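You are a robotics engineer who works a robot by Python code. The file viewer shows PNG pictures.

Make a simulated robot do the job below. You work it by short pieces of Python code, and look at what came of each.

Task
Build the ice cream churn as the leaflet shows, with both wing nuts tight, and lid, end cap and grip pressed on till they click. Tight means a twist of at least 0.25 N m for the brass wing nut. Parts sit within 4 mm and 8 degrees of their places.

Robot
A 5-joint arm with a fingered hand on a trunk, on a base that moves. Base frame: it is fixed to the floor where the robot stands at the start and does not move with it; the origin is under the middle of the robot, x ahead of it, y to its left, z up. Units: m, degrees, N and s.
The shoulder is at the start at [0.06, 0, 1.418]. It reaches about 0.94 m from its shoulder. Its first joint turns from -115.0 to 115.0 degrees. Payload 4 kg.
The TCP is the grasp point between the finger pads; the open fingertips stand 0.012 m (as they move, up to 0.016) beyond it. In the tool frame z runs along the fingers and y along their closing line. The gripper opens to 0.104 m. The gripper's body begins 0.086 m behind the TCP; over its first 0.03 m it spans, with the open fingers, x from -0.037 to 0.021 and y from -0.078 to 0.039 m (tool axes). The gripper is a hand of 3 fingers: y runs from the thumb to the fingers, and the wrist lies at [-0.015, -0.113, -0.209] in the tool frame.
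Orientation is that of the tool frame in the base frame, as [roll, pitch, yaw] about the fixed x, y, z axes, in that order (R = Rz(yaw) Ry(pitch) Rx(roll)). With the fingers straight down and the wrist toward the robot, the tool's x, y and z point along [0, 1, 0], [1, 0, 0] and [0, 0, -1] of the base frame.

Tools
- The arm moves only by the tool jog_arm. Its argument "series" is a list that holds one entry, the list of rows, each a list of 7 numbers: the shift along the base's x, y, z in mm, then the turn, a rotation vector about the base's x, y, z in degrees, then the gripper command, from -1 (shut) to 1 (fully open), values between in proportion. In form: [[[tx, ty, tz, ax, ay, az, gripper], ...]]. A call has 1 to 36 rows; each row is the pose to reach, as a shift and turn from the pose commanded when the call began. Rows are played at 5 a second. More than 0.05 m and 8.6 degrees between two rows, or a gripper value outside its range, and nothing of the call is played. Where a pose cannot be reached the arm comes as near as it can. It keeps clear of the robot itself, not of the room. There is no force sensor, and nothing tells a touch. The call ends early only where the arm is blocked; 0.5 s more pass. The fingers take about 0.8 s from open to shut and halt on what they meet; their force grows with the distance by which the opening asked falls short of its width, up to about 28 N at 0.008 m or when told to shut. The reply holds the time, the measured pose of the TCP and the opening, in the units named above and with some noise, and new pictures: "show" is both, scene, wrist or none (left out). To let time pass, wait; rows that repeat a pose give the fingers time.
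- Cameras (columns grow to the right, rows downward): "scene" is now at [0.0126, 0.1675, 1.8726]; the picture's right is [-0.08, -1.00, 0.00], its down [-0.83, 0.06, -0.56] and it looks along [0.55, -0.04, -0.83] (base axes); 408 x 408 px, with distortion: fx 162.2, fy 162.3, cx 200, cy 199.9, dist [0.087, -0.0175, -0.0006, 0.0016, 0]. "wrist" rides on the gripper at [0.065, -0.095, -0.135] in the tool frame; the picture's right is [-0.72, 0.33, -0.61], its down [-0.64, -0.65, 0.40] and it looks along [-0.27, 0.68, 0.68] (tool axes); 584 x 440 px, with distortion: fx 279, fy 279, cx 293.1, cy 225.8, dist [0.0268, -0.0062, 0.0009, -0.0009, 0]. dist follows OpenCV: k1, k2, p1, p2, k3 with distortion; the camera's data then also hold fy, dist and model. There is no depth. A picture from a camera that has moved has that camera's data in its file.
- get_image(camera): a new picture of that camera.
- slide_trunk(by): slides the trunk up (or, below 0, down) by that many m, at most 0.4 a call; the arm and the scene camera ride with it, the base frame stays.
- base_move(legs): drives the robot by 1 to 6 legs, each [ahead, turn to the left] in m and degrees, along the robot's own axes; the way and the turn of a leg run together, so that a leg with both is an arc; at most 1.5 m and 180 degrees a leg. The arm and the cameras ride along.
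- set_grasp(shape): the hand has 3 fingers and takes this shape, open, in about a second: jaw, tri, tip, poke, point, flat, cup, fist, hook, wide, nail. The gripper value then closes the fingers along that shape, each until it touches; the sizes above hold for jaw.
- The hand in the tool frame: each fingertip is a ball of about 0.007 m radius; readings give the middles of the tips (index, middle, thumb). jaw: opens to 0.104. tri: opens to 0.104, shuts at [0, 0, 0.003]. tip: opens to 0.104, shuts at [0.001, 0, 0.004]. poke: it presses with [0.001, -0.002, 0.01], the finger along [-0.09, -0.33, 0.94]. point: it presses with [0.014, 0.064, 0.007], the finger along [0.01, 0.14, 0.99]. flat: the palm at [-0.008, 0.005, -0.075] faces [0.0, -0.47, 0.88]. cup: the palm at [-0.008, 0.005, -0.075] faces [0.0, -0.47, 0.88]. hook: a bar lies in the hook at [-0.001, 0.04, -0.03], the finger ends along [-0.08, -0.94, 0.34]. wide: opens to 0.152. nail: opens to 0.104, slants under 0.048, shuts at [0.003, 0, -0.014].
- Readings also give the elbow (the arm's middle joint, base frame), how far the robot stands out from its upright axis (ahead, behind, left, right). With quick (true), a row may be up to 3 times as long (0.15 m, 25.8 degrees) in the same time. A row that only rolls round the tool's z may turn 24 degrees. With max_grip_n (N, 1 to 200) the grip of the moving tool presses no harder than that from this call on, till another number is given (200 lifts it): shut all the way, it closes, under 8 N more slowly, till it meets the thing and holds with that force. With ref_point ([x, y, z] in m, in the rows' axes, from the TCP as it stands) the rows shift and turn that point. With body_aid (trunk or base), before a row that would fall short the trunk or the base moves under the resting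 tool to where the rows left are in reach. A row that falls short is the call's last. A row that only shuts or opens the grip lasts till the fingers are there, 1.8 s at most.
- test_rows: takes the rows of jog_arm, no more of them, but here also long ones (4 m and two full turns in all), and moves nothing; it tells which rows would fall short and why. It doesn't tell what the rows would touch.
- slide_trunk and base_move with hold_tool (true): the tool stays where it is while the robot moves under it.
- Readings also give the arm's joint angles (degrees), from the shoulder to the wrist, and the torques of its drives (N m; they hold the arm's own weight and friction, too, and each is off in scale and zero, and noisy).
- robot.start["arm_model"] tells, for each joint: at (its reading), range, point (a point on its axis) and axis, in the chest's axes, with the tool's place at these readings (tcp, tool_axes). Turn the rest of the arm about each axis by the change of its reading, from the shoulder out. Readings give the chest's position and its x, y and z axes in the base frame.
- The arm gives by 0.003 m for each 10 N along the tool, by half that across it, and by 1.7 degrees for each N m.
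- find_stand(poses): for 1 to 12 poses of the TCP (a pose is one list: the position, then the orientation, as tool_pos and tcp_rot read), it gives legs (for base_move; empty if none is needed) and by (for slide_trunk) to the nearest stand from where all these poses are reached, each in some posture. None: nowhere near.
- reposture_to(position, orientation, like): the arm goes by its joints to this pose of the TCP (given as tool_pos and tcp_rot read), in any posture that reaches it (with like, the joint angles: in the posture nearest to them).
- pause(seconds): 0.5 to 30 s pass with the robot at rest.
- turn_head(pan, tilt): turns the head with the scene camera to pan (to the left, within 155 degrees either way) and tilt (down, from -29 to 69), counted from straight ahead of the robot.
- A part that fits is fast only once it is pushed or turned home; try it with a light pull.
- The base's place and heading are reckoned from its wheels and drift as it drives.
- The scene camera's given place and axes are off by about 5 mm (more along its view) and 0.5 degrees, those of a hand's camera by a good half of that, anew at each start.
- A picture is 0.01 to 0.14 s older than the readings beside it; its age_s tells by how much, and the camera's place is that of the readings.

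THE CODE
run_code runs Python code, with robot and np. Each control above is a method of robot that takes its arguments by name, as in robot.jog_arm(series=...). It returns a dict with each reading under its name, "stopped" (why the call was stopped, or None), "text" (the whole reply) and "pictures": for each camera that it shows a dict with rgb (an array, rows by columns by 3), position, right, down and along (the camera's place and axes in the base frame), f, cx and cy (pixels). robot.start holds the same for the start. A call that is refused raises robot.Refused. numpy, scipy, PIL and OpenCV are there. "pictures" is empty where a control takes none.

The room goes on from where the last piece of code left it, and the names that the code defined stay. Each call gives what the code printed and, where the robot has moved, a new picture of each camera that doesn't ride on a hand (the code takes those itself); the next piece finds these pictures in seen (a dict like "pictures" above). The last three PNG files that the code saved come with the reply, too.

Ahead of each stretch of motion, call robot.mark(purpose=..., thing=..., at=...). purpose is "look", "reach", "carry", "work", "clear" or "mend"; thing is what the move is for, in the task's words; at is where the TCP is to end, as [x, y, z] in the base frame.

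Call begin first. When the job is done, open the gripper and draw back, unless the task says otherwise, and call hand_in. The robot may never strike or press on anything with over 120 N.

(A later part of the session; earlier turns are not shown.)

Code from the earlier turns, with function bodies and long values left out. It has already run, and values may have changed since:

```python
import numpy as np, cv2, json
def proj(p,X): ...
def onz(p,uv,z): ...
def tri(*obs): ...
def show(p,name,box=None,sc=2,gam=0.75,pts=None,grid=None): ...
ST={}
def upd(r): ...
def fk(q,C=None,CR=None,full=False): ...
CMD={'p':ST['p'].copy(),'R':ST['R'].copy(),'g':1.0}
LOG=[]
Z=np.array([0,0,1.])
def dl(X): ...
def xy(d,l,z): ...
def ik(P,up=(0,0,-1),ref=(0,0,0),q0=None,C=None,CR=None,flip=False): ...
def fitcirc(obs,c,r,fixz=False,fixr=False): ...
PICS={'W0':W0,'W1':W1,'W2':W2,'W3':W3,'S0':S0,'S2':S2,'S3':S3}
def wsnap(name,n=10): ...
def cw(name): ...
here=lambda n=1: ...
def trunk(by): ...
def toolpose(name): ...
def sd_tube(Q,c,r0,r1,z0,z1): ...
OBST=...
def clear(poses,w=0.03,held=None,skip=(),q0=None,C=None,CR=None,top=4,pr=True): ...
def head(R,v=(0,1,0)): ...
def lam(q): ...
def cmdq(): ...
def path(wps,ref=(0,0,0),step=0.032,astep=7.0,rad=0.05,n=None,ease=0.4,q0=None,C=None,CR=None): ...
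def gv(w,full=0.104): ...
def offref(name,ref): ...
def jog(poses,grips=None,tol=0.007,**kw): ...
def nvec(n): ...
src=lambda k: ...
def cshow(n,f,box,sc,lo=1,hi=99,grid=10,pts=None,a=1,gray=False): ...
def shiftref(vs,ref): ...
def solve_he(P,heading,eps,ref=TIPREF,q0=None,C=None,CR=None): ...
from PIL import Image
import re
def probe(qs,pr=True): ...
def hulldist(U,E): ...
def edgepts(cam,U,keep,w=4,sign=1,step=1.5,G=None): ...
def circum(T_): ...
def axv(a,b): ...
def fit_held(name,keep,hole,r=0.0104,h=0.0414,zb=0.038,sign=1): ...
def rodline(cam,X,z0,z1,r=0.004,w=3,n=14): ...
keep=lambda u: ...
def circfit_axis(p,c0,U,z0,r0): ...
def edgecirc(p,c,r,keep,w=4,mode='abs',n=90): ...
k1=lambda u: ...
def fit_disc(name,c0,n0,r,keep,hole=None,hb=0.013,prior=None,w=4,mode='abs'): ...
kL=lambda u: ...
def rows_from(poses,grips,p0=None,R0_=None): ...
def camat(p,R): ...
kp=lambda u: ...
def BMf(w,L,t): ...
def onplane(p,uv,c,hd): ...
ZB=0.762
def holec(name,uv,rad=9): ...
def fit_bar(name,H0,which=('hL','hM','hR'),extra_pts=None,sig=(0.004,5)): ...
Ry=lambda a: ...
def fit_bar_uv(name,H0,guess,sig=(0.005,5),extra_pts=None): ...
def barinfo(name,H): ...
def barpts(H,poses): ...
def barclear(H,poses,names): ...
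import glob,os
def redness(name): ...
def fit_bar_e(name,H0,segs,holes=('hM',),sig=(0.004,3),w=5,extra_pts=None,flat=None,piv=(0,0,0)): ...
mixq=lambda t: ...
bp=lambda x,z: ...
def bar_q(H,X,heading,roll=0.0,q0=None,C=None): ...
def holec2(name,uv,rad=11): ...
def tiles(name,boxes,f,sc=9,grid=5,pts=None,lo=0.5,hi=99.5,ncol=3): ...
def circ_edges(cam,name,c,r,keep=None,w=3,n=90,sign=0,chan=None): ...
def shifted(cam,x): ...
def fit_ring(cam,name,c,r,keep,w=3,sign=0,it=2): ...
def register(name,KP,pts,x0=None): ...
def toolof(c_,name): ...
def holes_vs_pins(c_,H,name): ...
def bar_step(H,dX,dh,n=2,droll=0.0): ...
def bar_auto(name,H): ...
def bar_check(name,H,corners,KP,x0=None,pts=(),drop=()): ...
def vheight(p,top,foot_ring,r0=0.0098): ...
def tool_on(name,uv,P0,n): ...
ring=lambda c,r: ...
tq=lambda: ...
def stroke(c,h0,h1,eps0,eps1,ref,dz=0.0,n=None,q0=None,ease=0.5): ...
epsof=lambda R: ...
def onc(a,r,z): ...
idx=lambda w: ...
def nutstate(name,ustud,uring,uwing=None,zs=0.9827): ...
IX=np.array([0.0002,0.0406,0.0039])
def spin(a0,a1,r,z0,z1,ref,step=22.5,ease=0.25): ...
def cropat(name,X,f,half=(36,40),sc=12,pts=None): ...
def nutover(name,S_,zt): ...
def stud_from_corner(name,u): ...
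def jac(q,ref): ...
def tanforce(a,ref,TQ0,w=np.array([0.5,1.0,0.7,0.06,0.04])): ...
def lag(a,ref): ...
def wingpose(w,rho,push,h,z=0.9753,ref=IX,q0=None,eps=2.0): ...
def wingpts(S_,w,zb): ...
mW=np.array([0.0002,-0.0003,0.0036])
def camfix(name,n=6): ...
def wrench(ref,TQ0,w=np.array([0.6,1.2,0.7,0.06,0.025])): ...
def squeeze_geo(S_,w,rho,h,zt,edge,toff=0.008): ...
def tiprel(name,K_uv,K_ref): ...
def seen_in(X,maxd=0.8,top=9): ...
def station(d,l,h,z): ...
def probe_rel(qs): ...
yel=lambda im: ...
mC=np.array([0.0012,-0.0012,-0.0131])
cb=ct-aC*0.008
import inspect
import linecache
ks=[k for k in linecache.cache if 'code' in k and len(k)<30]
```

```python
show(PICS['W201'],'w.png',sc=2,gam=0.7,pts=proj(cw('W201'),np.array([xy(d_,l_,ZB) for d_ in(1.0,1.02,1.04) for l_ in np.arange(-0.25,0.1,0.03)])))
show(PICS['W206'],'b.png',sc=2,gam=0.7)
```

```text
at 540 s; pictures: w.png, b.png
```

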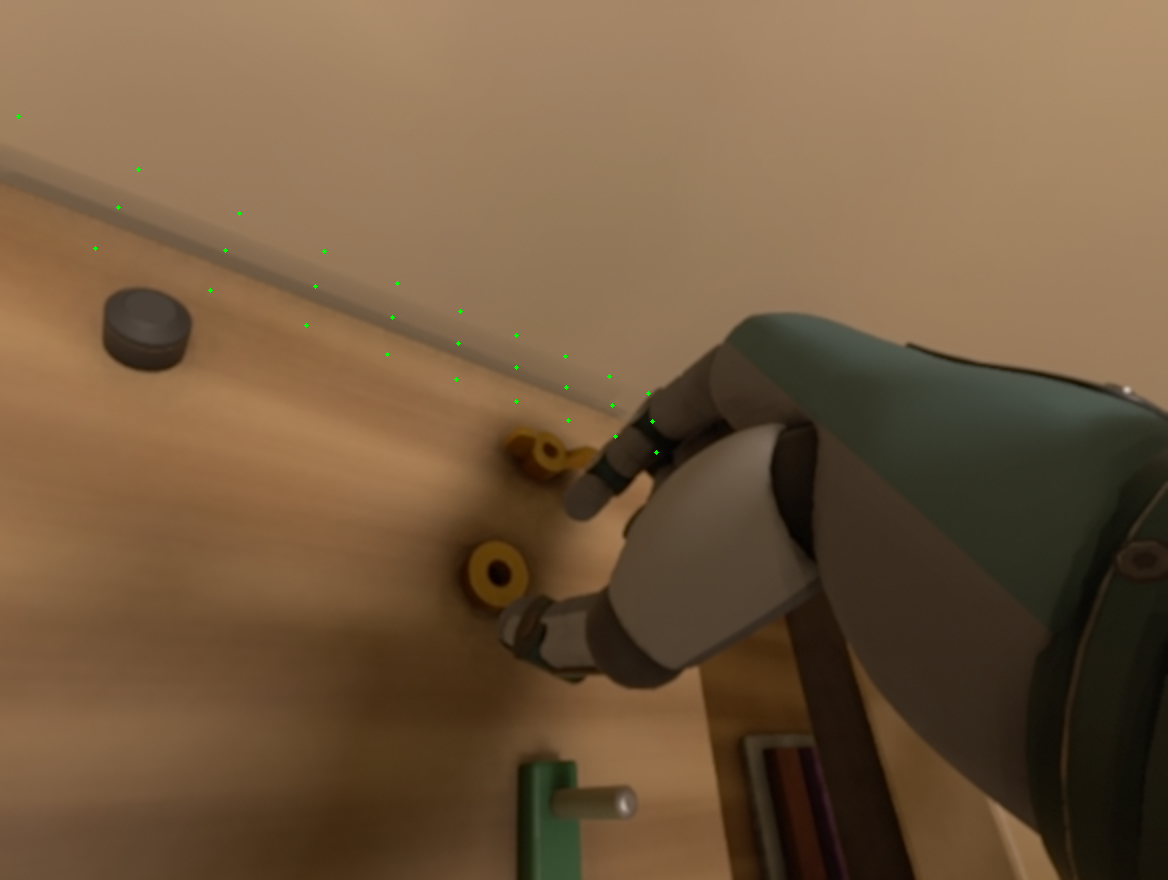

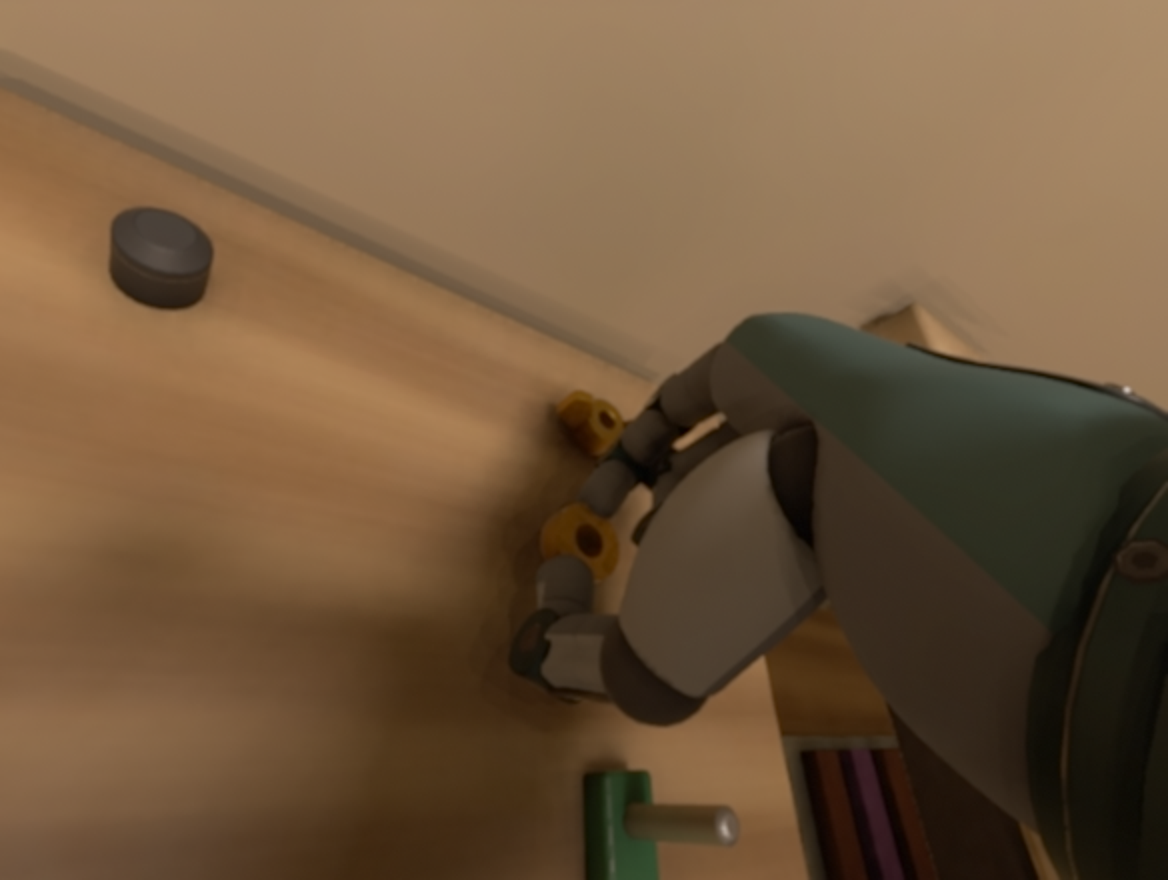

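```python
cshow('W201','t1.png',(245,200,305,260),10,lo=0.3,hi=99.7,grid=5);a=np.array(Image.open('t1.png'))
cshow('W206','t1.png',(270,180,330,240),10,lo=0.3,hi=99.7,grid=5);b=np.array(Image.open('t1.png'))
Image.fromarray(np.hstack([a,b])).save('a.png')
cshow('W201','b.png',(270,140,420,270),8,lo=0.3,hi=99.7,grid=10);os.remove('t1.png')
for n,us in(('W201',[(0,92.5),(150,147),(300,204)]),('W206',[(0,44),(150,110),(300,180)])):
    print(n,[dl(onz(cw(n),u,ZB)).round(4).tolist() for u in us])
print(OBST['wall'](np.array([[1.0,-0.17,0.9]])))
```

```text
W201 [[1.0103, 0.0142, 0.762], [1.0131, -0.0659, 0.762], [1.0147, -0.2118, 0.762]]
W206 [[1.0127, 0.0137, 0.762], [1.0147, -0.0556, 0.762], [1.0134, -0.1804, 0.762]]
[0.02]
at 540 s; pictures: a.png, b.png
```

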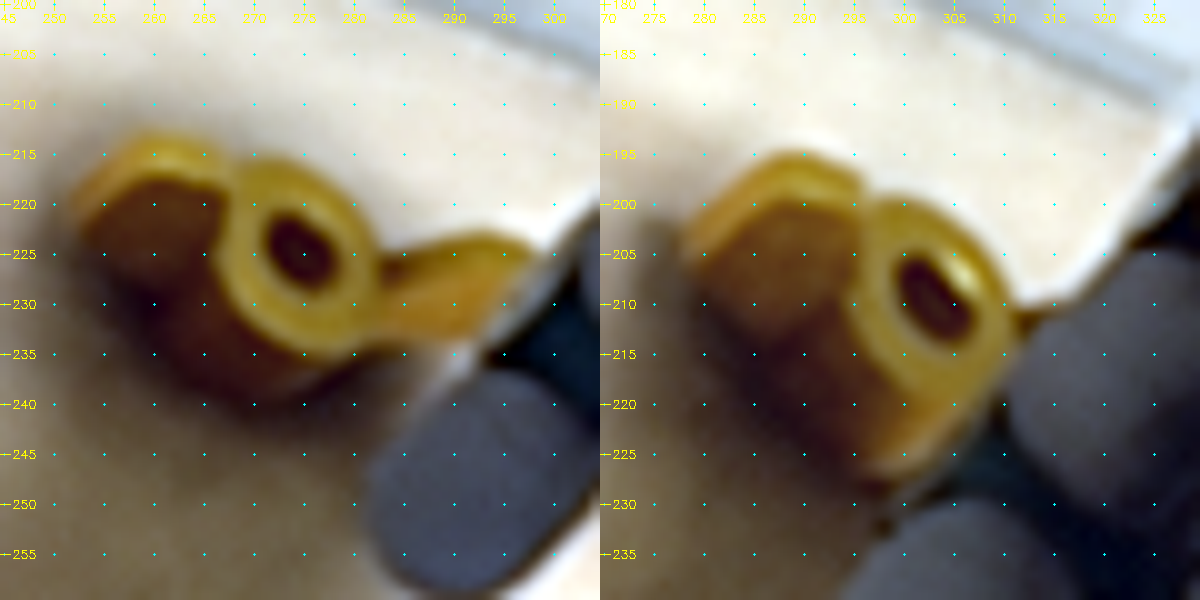

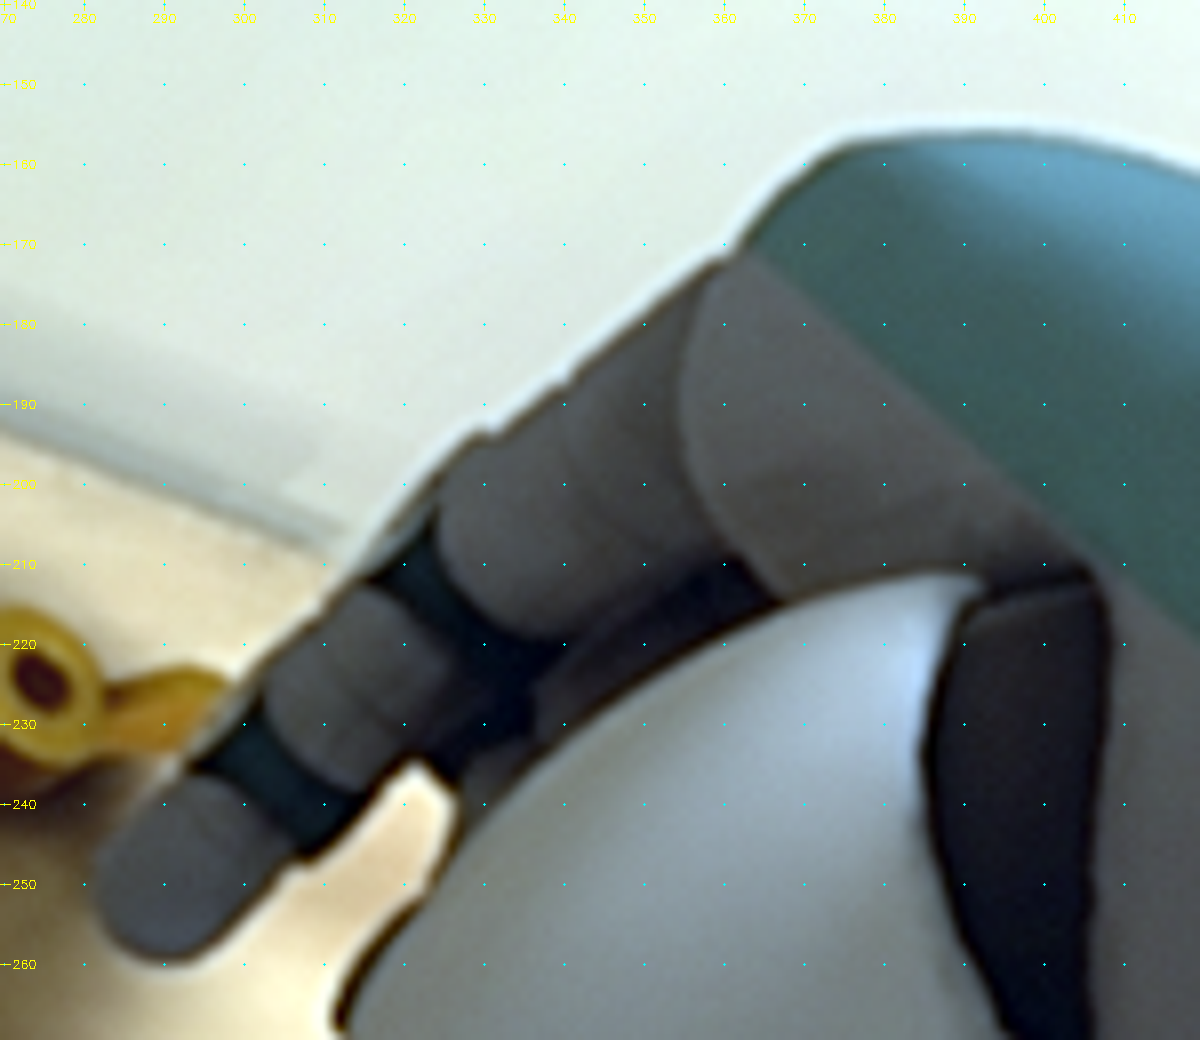

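```python
for u in((291,250),(302,236),(321,214),(362,190)): print([tool_on('W201',u,np.array([x,0,0]),np.array([1.,0,0])).round(4).tolist() for x in(0.001,0.006)])
A=onz(cw('W201'),(274.7,224.9),0.7733);B=onz(cw('W206'),(303,209.5),0.7733);print(dl(A),dl(B),dl(tri((cw('W201'),(274.7,224.9)),(cw('W206'),(303,209.5)))[0]))
N2=(A+B)/2
for n,u in(('W201',(260.5,215.5)),('W206',(288.5,197.5))):
    v=dl(onz(cw(n),u,0.7805))-dl(N2);print(np.degrees(np.arctan2(v[1],v[0])),np.hypot(*v[:2]))
print(ST['C'],dl(ST['C']))
for z in(1.22,1.24,1.25,1.26):
    Cn=ST['C'].copy();Cn[2]=z
    for h in(-24,-30):
        q=solve_he(np.r_[N2[:2],ZB+0.0082],h,0,mW,q0=[8,90,40,0,0],C=Cn);print(z,h,q.round(1),round(solve_he.e,2),np.degrees(np.arcsin(fk(q,Cn)[1][2,0])).round(1),probe([[q[0],45,95,0,q[4]],q]),end=' ');clear([fk(q,Cn)],0.028,q0=q,C=Cn,skip=('table',),top=3)
```

```text
[[0.001, 0.0234, 0.0014], [0.006, 0.0139, -0.0095]]
[[0.001, 0.0336, -0.0058], [0.006, 0.0233, -0.0162]]
[[0.001, 0.0485, -0.02], [0.006, 0.0371, -0.0292]]
[[0.001, 0.0461, -0.0574], [0.006, 0.0348, -0.0637]]
[ 0.9708 -0.1704  0.7733] [ 0.9725 -0.1714  0.7733] [ 0.9657 -0.1649  0.7808]
94.05688568410359 0.019301302657807804
88.70324165387893 0.01894431188155128
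[0.2557 0.0836 1.2861] [0.2266 0.145  1.2861]
1.22 -24 [10.1 90.6 38.8 13.6 -0.9] 0.0 -0.6 OK clear: [('wall', 0, 0, [0.003, 0.04, -0.035]), ('leaflet', 51, 0, 'arm'), ('cabinet', 72, 0, [-0.006, 0.014, -0.1])]
1.22 -30 [10.5 90.2 40.  12.7  6.1] 0.0 3.7 OK clear: [('wall', 3, 0, [0.003, 0.04, -0.035]), ('leaflet', 51, 0, 'arm'), ('cabinet', 64, 0, [-0.006, 0.014, -0.1])]
1.24 -24 [10.1 95.1 33.  14.9 -0.9] 0.0 -0.6 OK clear: [('wall', 0, 0, [0.003, 0.04, -0.035]), ('leaflet', 45, 0, 'arm'), ('cabinet', 72, 0, [-0.006, 0.014, -0.1])]
1.24 -30 [10.5 94.6 34.4 13.8  6.1] 0.0 3.7 OK clear: [('wall', 3, 0, [0.003, 0.04, -0.035]), ('leaflet', 46, 0, 'arm'), ('cabinet', 64, 0, [-0.006, 0.014, -0.1])]
1.25 -24 [10.1 97.8 29.2 16.  -0.9] 0.0 -0.6 OK clear: [('wall', 0, 0, [0.003, 0.04, -0.035]), ('leaflet', 41, 0, 'arm'), ('cabinet', 72, 0, [-0.006, 0.014, -0.1])]
1.25 -30 [10.5 97.2 30.9 14.8  6.1] 0.0 3.7 OK clear: [('wall', 3, 0, [0.003, 0.04, -0.035]), ('leaflet', 42, 0, 'arm'), ('cabinet', 64, 0, [-0.006, 0.014, -0.1])]
1.26 -24 [ 10.1 101.2  24.   17.7  -0.9] 0.0 -0.6 OK clear: [('wall', 0, 0, [0.003, 0.04, -0.035]), ('leaflet', 33, 0, 'arm'), ('cabinet', 72, 0, [-0.006, 0.014, -0.1])]
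1.26 -30 [ 10.5 100.3  26.3  16.3   6.1] 0.0 3.7 OK clear: [('wall', 3, 0, [0.003, 0.04, -0.035]), ('leaflet', 36, 0, 'arm'), ('cabinet', 64, 0, [-0.006, 0.014, -0.1])]
at 540 s; pictures: scene
```

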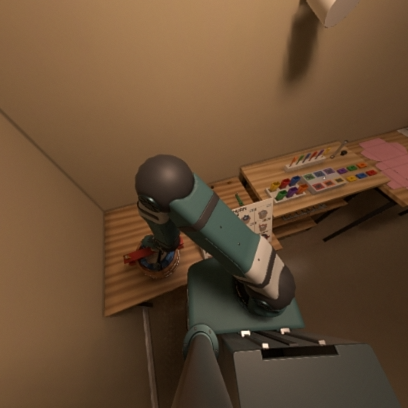

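```python
OBST['collar']=lambda Q:sd_tube(Q,[0.576,0.4345],0,0.0121,0.962,0.971)
OBST['crankB']=lambda Q:np.minimum(sd_tube(Q,[0.841,-0.167],0,0.004,0.762,0.806),sd_tube(Q,[0.80,-0.167],0,0.05,0.762,0.775))
c=CMD['p']+CMD['R']@mC;q0=cmdq();Cn=ST['C'].copy();Cn[2]=1.245;dzt=ST['C'][2]-1.245
qg=solve_he(np.r_[N2[:2],ZB+0.0088],-32,-3,mW,q0=[8,90,40,0,0],C=Cn);print(qg,lam(qg))
pre=xy(0.925,-0.150,0.845+dzt)
P=path([c+[0,0,0.065],(xy(0.68,0.39,1.05),None,None),(xy(0.85,0.14,0.99),None,None),(pre+[0,0,0.017],lam(qg),qg[4])],ref=mC,rad=0.12,step=0.038,ease=0.6)
print(len(P),[dl(p_+R_@mC).round(3).tolist() for p_,R_ in P[:7]]);clear(P[:3],0.036,skip=('bridge','collar'));clear(P[3:],0.036)
```

```text
[10.6094 93.2456 39.5814  6.8483  8.51  ] 40.32481446420894
22 [[0.577, 0.433, 0.986], [0.577, 0.433, 1.008], [0.589, 0.428, 1.032], [0.616, 0.417, 1.04], [0.648, 0.402, 1.044], [0.679, 0.38, 1.045], [0.706, 0.351, 1.041]]
clear: [('shaft', 10, 0, [0.0, -0.03, -0.01]), ('lid', 32, 0, [0.001, 0.031, -0.01]), ('pack3', 45, 0, [0.001, 0.031, -0.01]), ('pack4', 51, 0, [0.0, -0.03, -0.01])]
clear: [('shaft', 46, 0, [0.0, -0.03, -0.01]), ('wall', 49, 18, [0.003, 0.042, -0.035]), ('collar', 64, 0, [0.0, -0.03, -0.01]), ('bridge', 66, 0, [0.0, -0.03, -0.01])]
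at 540 s; pictures: none, as the robot has not moved
```

```python
robot.mark(purpose='reach',thing='brass wing nut',at=[float(v) for v in np.r_[N2[:2],ZB+0.012]])
jog(P,gv(0.036),max_grip_n=200)
r=upd(robot.set_grasp(shape='tip'));CMD['g']=1.0;LOG.append(r['text'])
trunk(-float(round(dzt,3)))
W=wsnap('W212',10)
show(PICS['W212'],'w.png',sc=2,gam=0.7,pts=proj(cw('W212'),N2))
```

```text
t 545.8 dl [ 0.9253 -0.1515  0.8899] err [-1.4 -0.2 -0.1] [-0.2  0.1  0.2] w 0.0364 q [10.7 71.5 72.9 -4.7  8.3] tq [  0.4  -19.73  -6.26  -0.58  -0.07] zc 1.2861
trunk None [0.2566 0.0818 1.2457] err [-1.3 -0.   1.1] t 547.9
W212 vs cmd: read [-1.3 -0.   1.1] [-0.19  0.07  0.15] cam [-0.1 -0.7  1.1] [-0.19  0.09  0.27] fk [-1.  -1.   0.8] [-0.14  0.02  0.12]
at 548 s; pictures: scene, w.png
```

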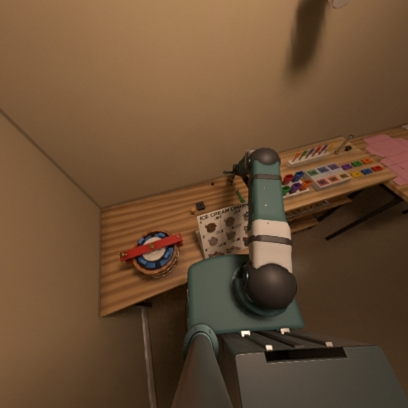

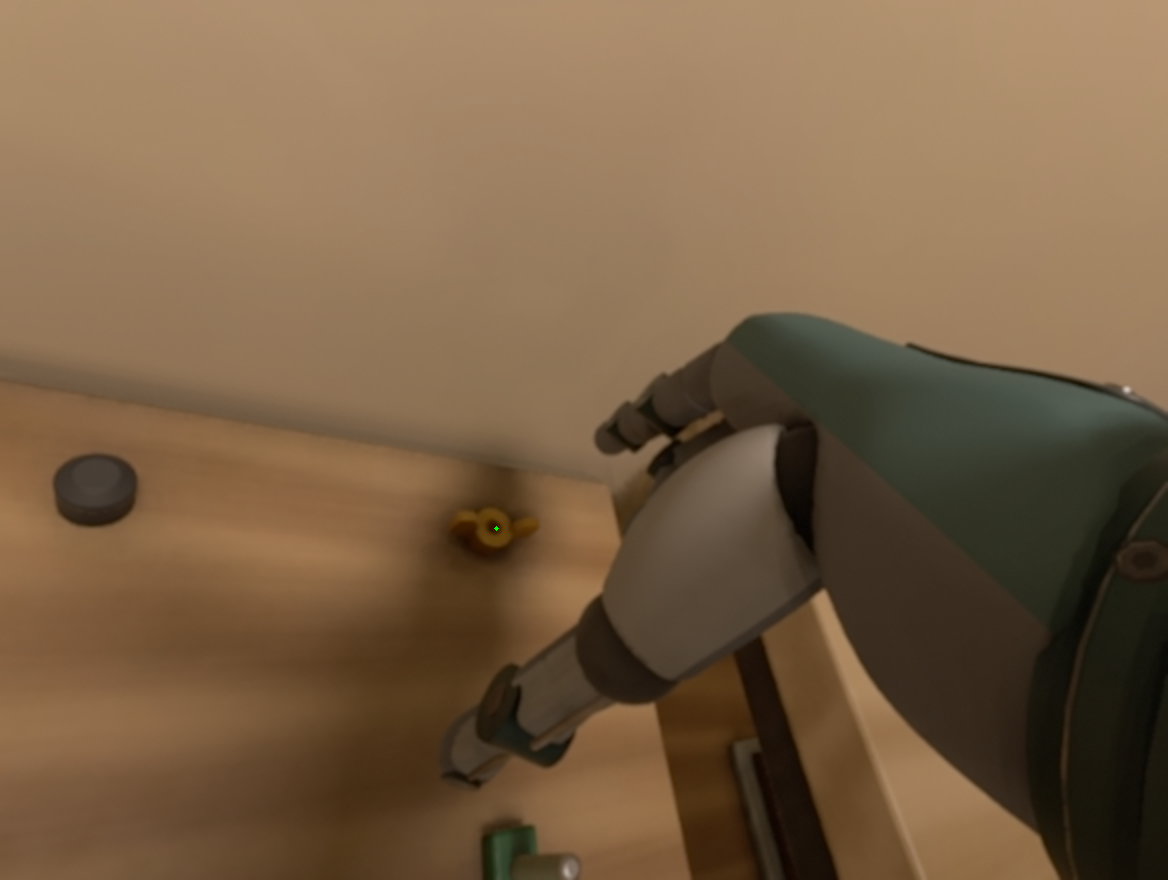

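```python
print(dl(onz(cw('W212'),(246.6,263.7),0.7733)))
N2=xy(0.9712,-0.1705,0.7733);O=offref('W212',mW)*[1,1,0.6];print(O)
g=np.r_[N2[:2],ZB+0.0088]-O
qg=solve_he(g,-32,-3,mW,q0=cmdq());print(qg)
c=CMD['p']+CMD['R']@mW
P=path([(c+(g-c)*[0.35,0.35,0.4],lam(qg),qg[4]),(g+[0,0,0.032],lam(qg),qg[4]),(g+[0,0,0.020],lam(qg),qg[4])],ref=mW,n=8,rad=0.015,ease=0.8)
clear(P,0.028)
jog(P,[gv(0.06),gv(0.03)]+[gv(0.028)]*6);print(ST['fingertips'])
W=wsnap('W213',10)
cropat('W213',N2,'a.png',half=(60,55),sc=9,pts=proj(cw('W213'),N2));
```

```text
[ 0.9715 -0.1695  0.7733]
[-0.0001 -0.0007  0.0006]
[10.503  92.7523 40.9366  5.9725  8.6428]
clear: [('wall', 7, 6, [0.003, 0.04, -0.035]), ('table', 29, 7, [0.0, -0.027, -0.01]), ('cabinet', 67, 7, [-0.012, 0.028, -0.08]), ('leaflet', 68, 7, 'arm')]
t 549.8 dl [ 0.971  -0.1715  0.7937] err [-0.3 -1.1 -0. ] [-0.1  0.1  0.1] w 0.0271 q [10.5 88.6 45.9  5.2  8.4] tq [  0.77 -21.28  -6.75  -0.68  -0.06] zc 1.2457
[[-0.0006, 0.0208, 0.0037], [-0.0086, -0.0031, -0.0464], [-0.0003, -0.0221, 0.0037]]
W213 vs cmd: read [-0.3 -1.1 -0. ] [-0.12  0.14  0.11] cam [-0.9 -1.  -0. ] [-0.21  0.12  0.09] fk [-0.3  0.2  0.4] [-0.1   0.14  0.19]
at 550 s; pictures: scene, a.png
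```

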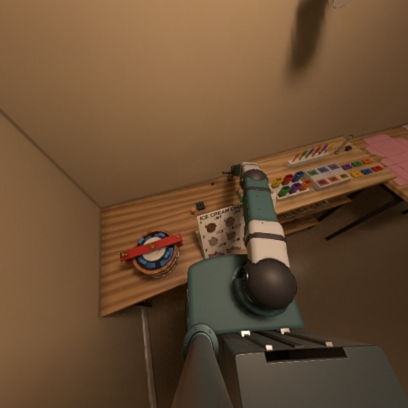

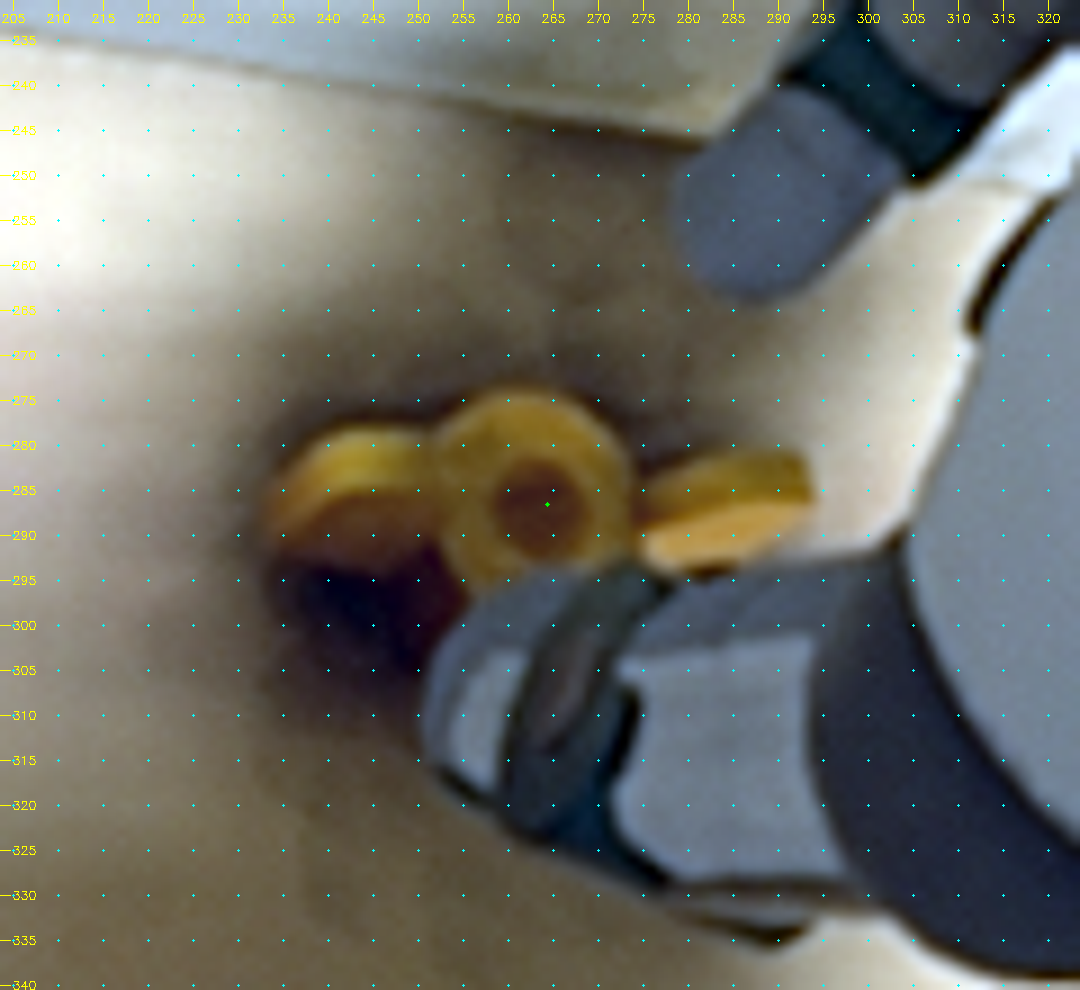

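```python
p=cw('W213');Xn=onz(p,(263.2,287),0.7733);print(dl(Xn),dl(tri((p,(263.2,287)),(cw('W212'),(246.6,263.7)),(cw('W201'),(274.7,224.9)),(cw('W206'),(303,209.5)))[0]))
mid2=np.array([-0.0003,-0.0007,0.0037]);tp,tR=toolpose('W213');cur=tp+tR@mid2
dx=Xn-cur;dx[2]=ZB+0.0092-cur[2];print(dl(dx))
jog(shiftref([dx*[0.6,0.6,0.2],dx*[1,1,0.55],dx*[1,1,0.85],dx],mid2),gv(0.028));print(ST['fingertips'])
W=wsnap('W214',10)
cropat('W214',N2,'a.png',half=(60,55),sc=9,pts=proj(cw('W214'),Xn));
```

```text
[ 0.9708 -0.1696  0.7733] [ 0.9696 -0.1682  0.7762]
[ 0.0009  0.0016 -0.0188]
t 551.0 dl [ 0.9717 -0.17    0.7752] err [-0.4 -1.2  0.2] [-0.   0.1  0.1] w 0.0272 q [10.4 92.4 41.4  5.9  8.5] tq [  0.21 -20.92  -7.26  -0.55  -0.05] zc 1.2457
[[-0.0006, 0.0208, 0.0037], [-0.0086, -0.0031, -0.0464], [-0.0003, -0.0221, 0.0037]]
W214 vs cmd: read [-0.4 -1.2  0.2] [-0.04  0.07  0.07] cam [-0.1 -1.   0.8] [-0.16 -0.    0.18] fk [-0.7 -0.1  0.2] [-0.04  0.08  0.08]
at 551 s; pictures: scene, a.png
```

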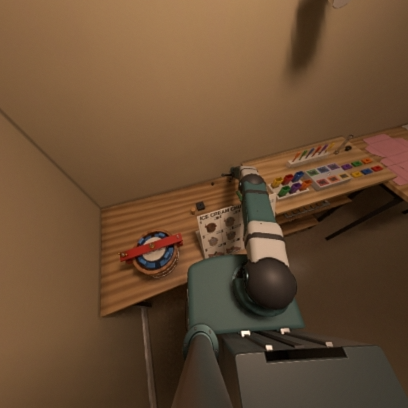

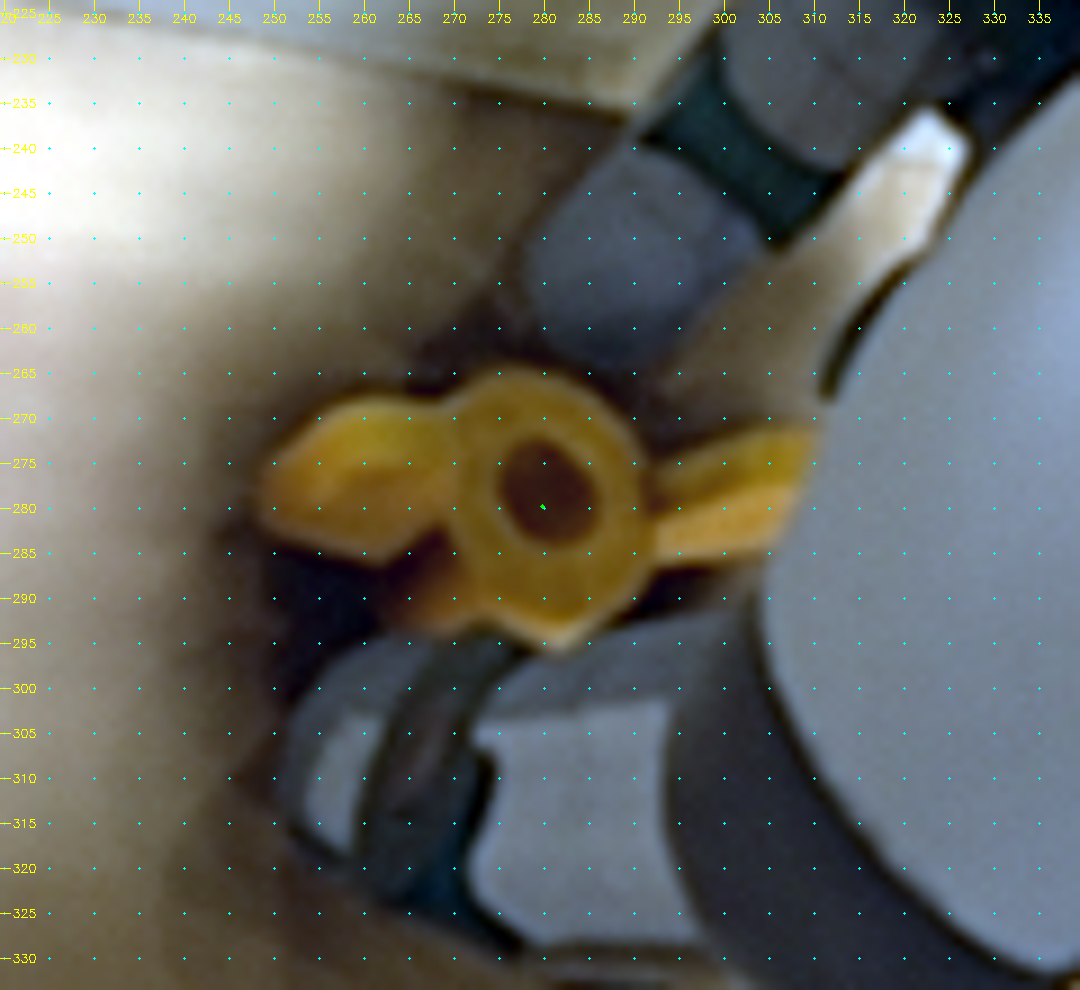

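```python
for n,u in(('W214',(280.5,278.3)),('W178',(279.7,277.3)),('W179',(280.3,277.2))):
    p=cw(n);Xn=onz(p,u,0.7733);tp,tR=toolpose(n);nt=(Xn-tp)@tR;a=tR.T@Z;cen=nt+a*((0.0037-nt[2])/a[2])
    E=circ_edges(p,n,Xn,0.004,w=2.5,sign=1,chan=yel);ci,ri,e2=fitcirc([(p,E)],Xn,0.004,fixz=True)
    print(n,dl(Xn),nt.round(4),'axis at tip level',cen.round(4),'hole r',round(ri,5),'tips z',[round(float((tp+tR@PICS[n]['tips'][i])[2]-ZB),4) for i in(0,2)],PICS[n]['tips'][[0,2]].tolist())
print(PICS['W180']['tips'])
```

```text
W214 [ 0.9719 -0.1703  0.7733] [-0.0009  0.0001  0.0024] axis at tip level [-0.001   0.      0.0037] hole r 0.00384 tips z [0.0112, 0.0089] [[-0.0006, 0.0208, 0.0037], [-0.0003, -0.0221, 0.0037]]
W178 [0.9649 0.4602 0.7733] [ 0.0007 -0.0009  0.0007] axis at tip level [ 0.001  -0.0009  0.0037] hole r 0.0038 tips z [0.0077, 0.009] [[0.0007, 0.019, 0.0045], [-0.0006, -0.0222, 0.0029]]
W179 [0.9659 0.46   0.7733] [ 0.0005 -0.0008  0.0004] axis at tip level [ 0.0009 -0.0008  0.0037] hole r 0.00386 tips z [0.0076, 0.0086] [[0.0, 0.0136, 0.0043], [0.0, -0.0132, 0.003]]
[[ 0.      0.0136  0.0043]
 [-0.0075 -0.0012 -0.0589]
 [ 0.     -0.0132  0.003 ]]
at 551 s; pictures: none, as the robot has not moved
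```

```python
tp,tR=toolpose('W214');c=CMD['p']+CMD['R']@mid2
dv=tR@np.array([-0.0005,0.0002,0]);dv[2]=-0.0019
q=solve_he(c+dv,-32,-1.0,mid2,q0=cmdq());print(q)
jog([fk(q)]*2,gv(0.028));print(ST['fingertips'])
jog(here(1),-1.0,max_grip_n=9);print(ST['fingertips'])
W=wsnap('W215',10)
cshow('W215','a.png',(220,225,340,330),9,lo=0.3,hi=99.7,grid=5)
```

```text
[10.4142 94.2239 37.0139 10.4289  8.7653]
t 551.4 dl [ 0.9722 -0.1703  0.7733] err [ 0.1 -1.   0.2] [ 0.1 -0.1 -0.3] w 0.0272 q [10.5 94.2 37.  10.5  9.1] tq [  0.58 -21.71  -7.19  -0.56  -0.03] zc 1.2457
[[-0.0006, 0.0208, 0.0037], [-0.0086, -0.0031, -0.0464], [-0.0003, -0.0221, 0.0037]]
t 552.9 dl [ 0.972  -0.1703  0.7734] err [-0.1 -0.9  0.3] [ 0.1 -0.1 -0.3] w 0.0135 q [10.5 94.2 37.1 10.4  9. ] tq [  0.36 -21.5   -7.36  -0.62  -0.06] zc 1.2457
[[0.0017, 0.013, 0.0043], [-0.0082, -0.0029, -0.0533], [-0.0003, -0.0147, 0.0021]]
W215 vs cmd: read [-0.1 -0.9  0.3] [ 0.12 -0.12 -0.29] cam [ 0.2 -1.5  0.4] [ 0.11 -0.08 -0.19] fk [-0.7 -0.7 -0.3] [ 0.13 -0.06 -0.27]
at 553 s; pictures: scene, a.png
```

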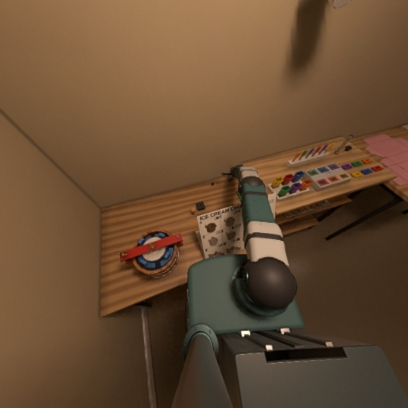

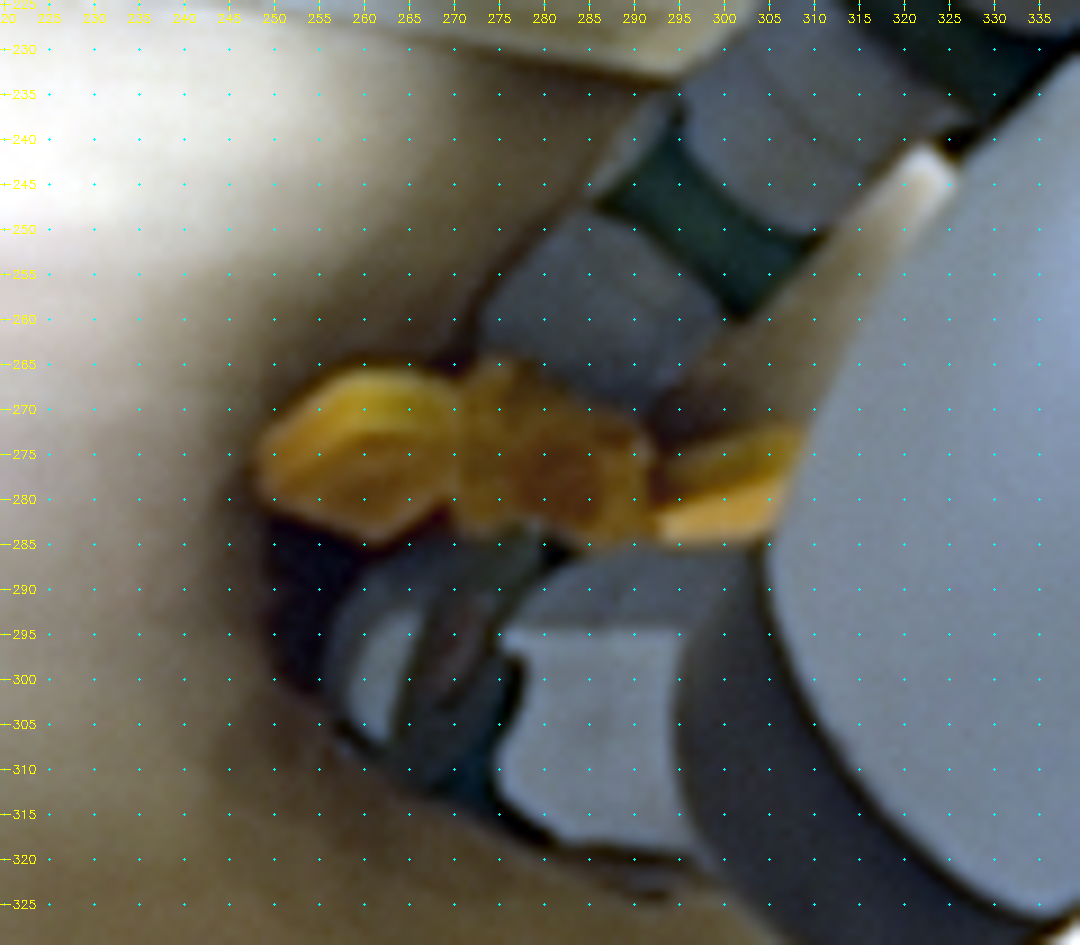

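```python
p=cw('W215');tp,tR=toolpose('W215');aN=tR.T@Z
Xn=onz(p,(280.8,277.3),0.7733);nt=(Xn-tp)@tR;print(dl(Xn),nt,aN,'tips z',[round(float((tp+tR@PICS['W215']['tips'][i])[2]-ZB),4) for i in(0,2)])
nb=nt-aN*0.0113;WH=tR.T@nvec(91)
SR=xy(0.576,0.314,0.9627)
for z in(1.40,1.42,1.44,1.46):
    Cn=ST['C'].copy();Cn[2]=z;print('trunk',z)
    qm=[-25,45,95,0,0]
    for zz in(0.975,1.0,1.015):
        q,e=ik(np.r_[SR[:2],zz],aN,nb,q0=[-46,30,135,-20,9],C=Cn);print('  place',zz,q.round(1),round(e,4),round(head(fk(q,Cn)[1]),1),probe([qm,q]))
    for h in(0,-5):
        q=solve_he(np.r_[SR[:2],0.975],h,-0.5,mW,q0=q,C=Cn);print('  stroke',h,q.round(1),round(solve_he.e,2),probe([qm,q]))
    for a in(32,212):
        q=solve_he(np.r_[SR[:2],0.976]+0.019*nvec(a),32,2,IX,q0=[-46,30,135,-20,0],C=Cn);print('  spin',a,q.round(1),round(solve_he.e,2),probe([qm,q]))
    for zz in(0.967,1.005):
        q=solve_he(np.r_[SR[:2],zz]+xy(0.007,0.016,0),0,31,mW,q0=[-46,30,125,0,40],C=Cn);print('  squeeze',zz,q.round(1),round(solve_he.e,2),probe([qm,q]))
```

```text
[ 0.972  -0.1701  0.7733] [ 0.0003 -0.0007  0.0002] [ 0.0968  0.017  -0.9952] tips z [0.0076, 0.0091]
trunk 1.4
  place 0.975 [-43.8  60.1 140.3 -58.8   9. ] 0.0 22.0 OK
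  place 1.0 [-43.8  54.9 143.3 -56.5   9. ] 0.0 22.0 OK
  place 1.015 [-43.8  51.5 145.  -54.9   9. ] 0.0 22.0 OK
  stroke 0 [-41.6  67.4 140.2 -70.7  34.6] 0.0 OK
  stroke -5 [-41.2  70.2 140.1 -75.8  41. ] 0.0 OK
  spin 32 [-44.8  59.8 141.7 -56.6  -2.2] 0.0 OK
  spin 212 [-44.6  62.7 146.4 -64.1  -2.5] 0.0 fail row 31/31 q=[-45.  63. 146. -64.  -2.] wrist-chest [ 0.213  0.074 -0.205] the arm would meet the robot's body
  squeeze 0.967 [-43.6  55.9 121.9  -4.8  31.3] 0.0 OK
  squeeze 1.005 [-43.6  49.2 125.3  -1.4  31.3] 0.0 OK
trunk 1.42
  place 0.975 [-43.8  64.2 137.8 -60.3   9. ] 0.0 22.0 OK
  place 1.0 [-43.8  59.1 141.  -58.4   9. ] 0.0 22.0 OK
  place 1.015 [-43.8  55.9 142.8 -57.    9. ] 0.0 22.0 OK
  stroke 0 [-41.6  71.3 137.3 -71.7  34.6] 0.0 OK
  stroke -5 [-41.2  74.  137.1 -76.6  41. ] 0.0 OK
  spin 32 [-44.8  63.9 139.1 -58.1  -2.2] 0.0 OK
  spin 212 [-44.6  66.8 143.7 -65.5  -2.5] 0.0 fail row 31/31 q=[-45.  67. 144. -66.  -2.] wrist-chest [ 0.213  0.074 -0.225] the arm would meet the robot's body
  squeeze 0.967 [-43.6  59.4 119.9  -6.3  31.3] 0.0 OK
  squeeze 1.005 [-43.6  52.7 123.6  -3.3  31.3] 0.0 OK
trunk 1.44
  place 0.975 [-43.8  68.1 135.  -61.4   9. ] 0.0 22.0 OK
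  place 1.0 [-43.8  63.2 138.4 -59.9   9. ] 0.0 22.0 OK
  place 1.015 [-43.8  60.1 140.3 -58.8   9. ] 0.0 22.0 OK
  stroke 0 [-41.6  75.  134.3 -72.4  34.6] 0.0 OK
  stroke -5 [-41.2  77.6 134.  -77.2  41. ] 0.0 OK
  spin 32 [-44.8  67.9 136.4 -59.3  -2.2] 0.0 OK
  spin 212 [-44.6  70.8 140.8 -66.6  -2.5] 0.0 OK
  squeeze 0.967 [-43.6  62.9 117.7  -7.6  31.3] 0.0 OK
  squeeze 1.005 [-43.6  56.3 121.7  -4.9  31.3] 0.0 OK
trunk 1.46
  place 0.975 [-43.8  71.8 132.2 -62.3   9. ] 0.0 22.0 OK
  place 1.0 [-43.8  67.1 135.7 -61.2   9. ] 0.0 22.0 OK
  place 1.015 [-43.8  64.2 137.8 -60.3   9. ] 0.0 22.0 OK
  stroke 0 [-41.6  78.6 131.2 -72.8  34.6] 0.0 OK
  stroke -5 [-41.2  81.1 130.8 -77.5  41. ] 0.0 OK
  spin 32 [-44.8  71.6 133.5 -60.2  -2.2] 0.0 OK
  spin 212 [-44.6  74.6 137.8 -67.4  -2.5] 0.0 OK
  squeeze 0.967 [-43.6  66.4 115.3  -8.6  31.3] 0.0 OK
  squeeze 1.005 [-43.6  59.8 119.7  -6.4  31.3] 0.0 OK
at 553 s; pictures: scene
```

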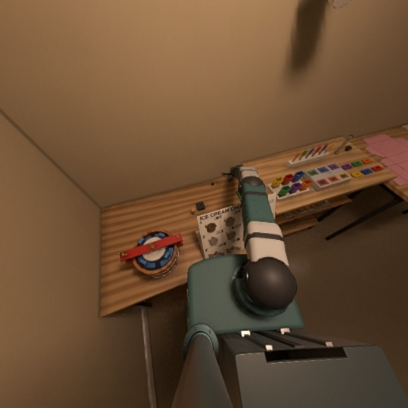

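```python
robot.mark(purpose='carry',thing='brass wing nut',at=[float(v) for v in np.r_[SR[:2],0.982]])
trunk(0.2)
W=wsnap('W216',6);print(ST['fingertips'])
c=CMD['p']+CMD['R']@nb;q0=cmdq();O=offref('W216',nb)*[1,1,0.5]
Xh=np.r_[SR[:2],0.998]
qh,e=ik(Xh,aN,nb,q0=[-44,63,138,-60,9])
P=path([(xy(0.90,0.02,0.99),None,None),(xy(0.72,0.29,1.03),lam(qh),qh[4]),(Xh+[0,0,0.03],lam(qh),qh[4]),(Xh,lam(qh),qh[4])],ref=nb,rad=0.09,step=0.033,ease=0.75)
print(len(P));clear(P,0.016,skip=('table',))
cshow('W216','a.png',(220,225,340,330),7,lo=0.3,hi=99.7,grid=5)
```

```text
trunk None [0.2572 0.0809 1.4449] err [-1.1  0.3  0.1] t 555.9
W216 vs cmd: read [-1.1  0.3  0.1] [ 0.12 -0.12 -0.29] cam [ 0.3 -1.7 -0.3] [-0.03 -0.12 -0.14] fk [-0.4 -1.5 -0.4] [ 0.13 -0.06 -0.27]
[[0.0017, 0.013, 0.0043], [-0.0078, -0.0033, -0.0594], [0.0, -0.0153, 0.0034]]
21
clear: [('wall', 12, 0, [0.003, 0.036, -0.035]), ('studR', 32, 20, [0.0, -0.021, -0.01]), ('bridge', 48, 20, [0.0, -0.021, -0.01]), ('spacerR', 57, 20, [0.0, -0.021, -0.01])]
at 556 s; pictures: scene, a.png
```

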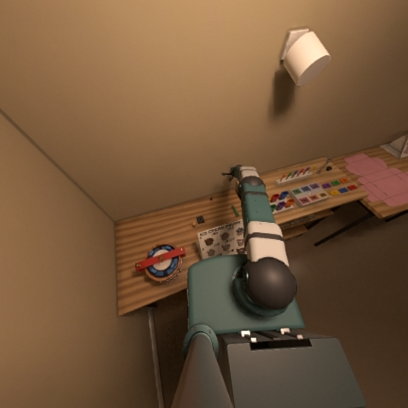

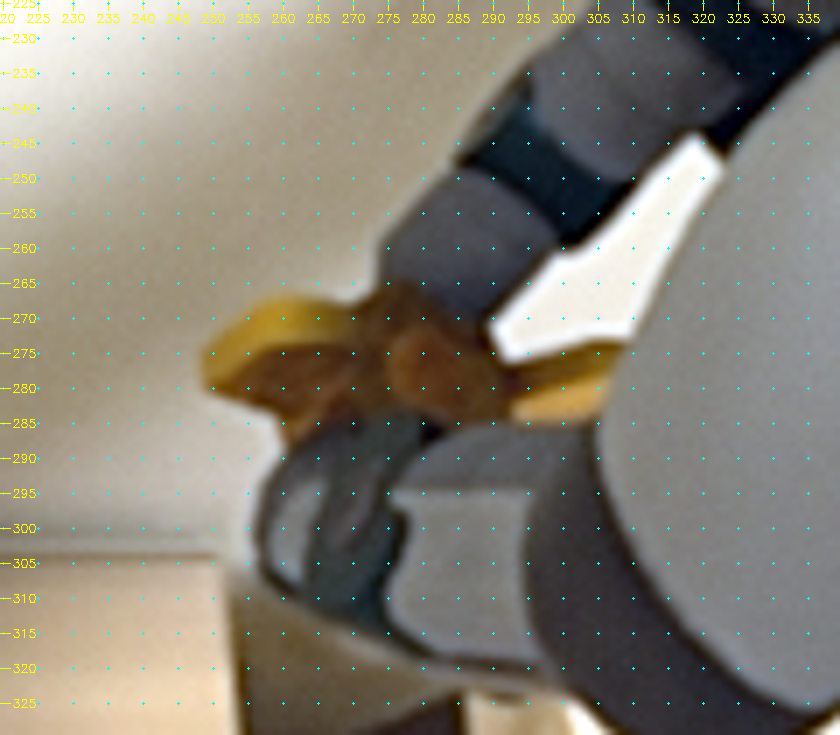

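```python
jog(P,-1.0);print(ST['fingertips'])
W=wsnap('W217',12)
show(PICS['W217'],'w.png',sc=2,gam=0.7,pts=proj(cw('W217'),SR+[0,0,0.02]))
cshow('W217','a.png',(205,225,325,330),9,lo=0.3,hi=99.7,grid=5)
```

```text
t 560.5 dl [0.5769 0.3128 1.0081] err [-0.2 -1.2 -1.4] [-0.  -0.1 -0.1] w 0.0135 q [-43.7  64.7 137.6 -60.5   8.8] tq [  0.61 -13.79   1.1   -0.64  -0.07] zc 1.4449
[[0.0017, 0.013, 0.0043], [-0.0082, -0.0022, -0.0587], [-0.0001, -0.0143, 0.002]]
W217 vs cmd: read [-0.2 -1.2 -1.4] [-0.04 -0.13 -0.1 ] cam [-0.4 -0.9 -0.9] [-0.15 -0.09 -0.  ] fk [-0.9 -1.7 -0.7] [-0.14  0.09 -0.11]
at 561 s; pictures: scene, w.png, a.png
```

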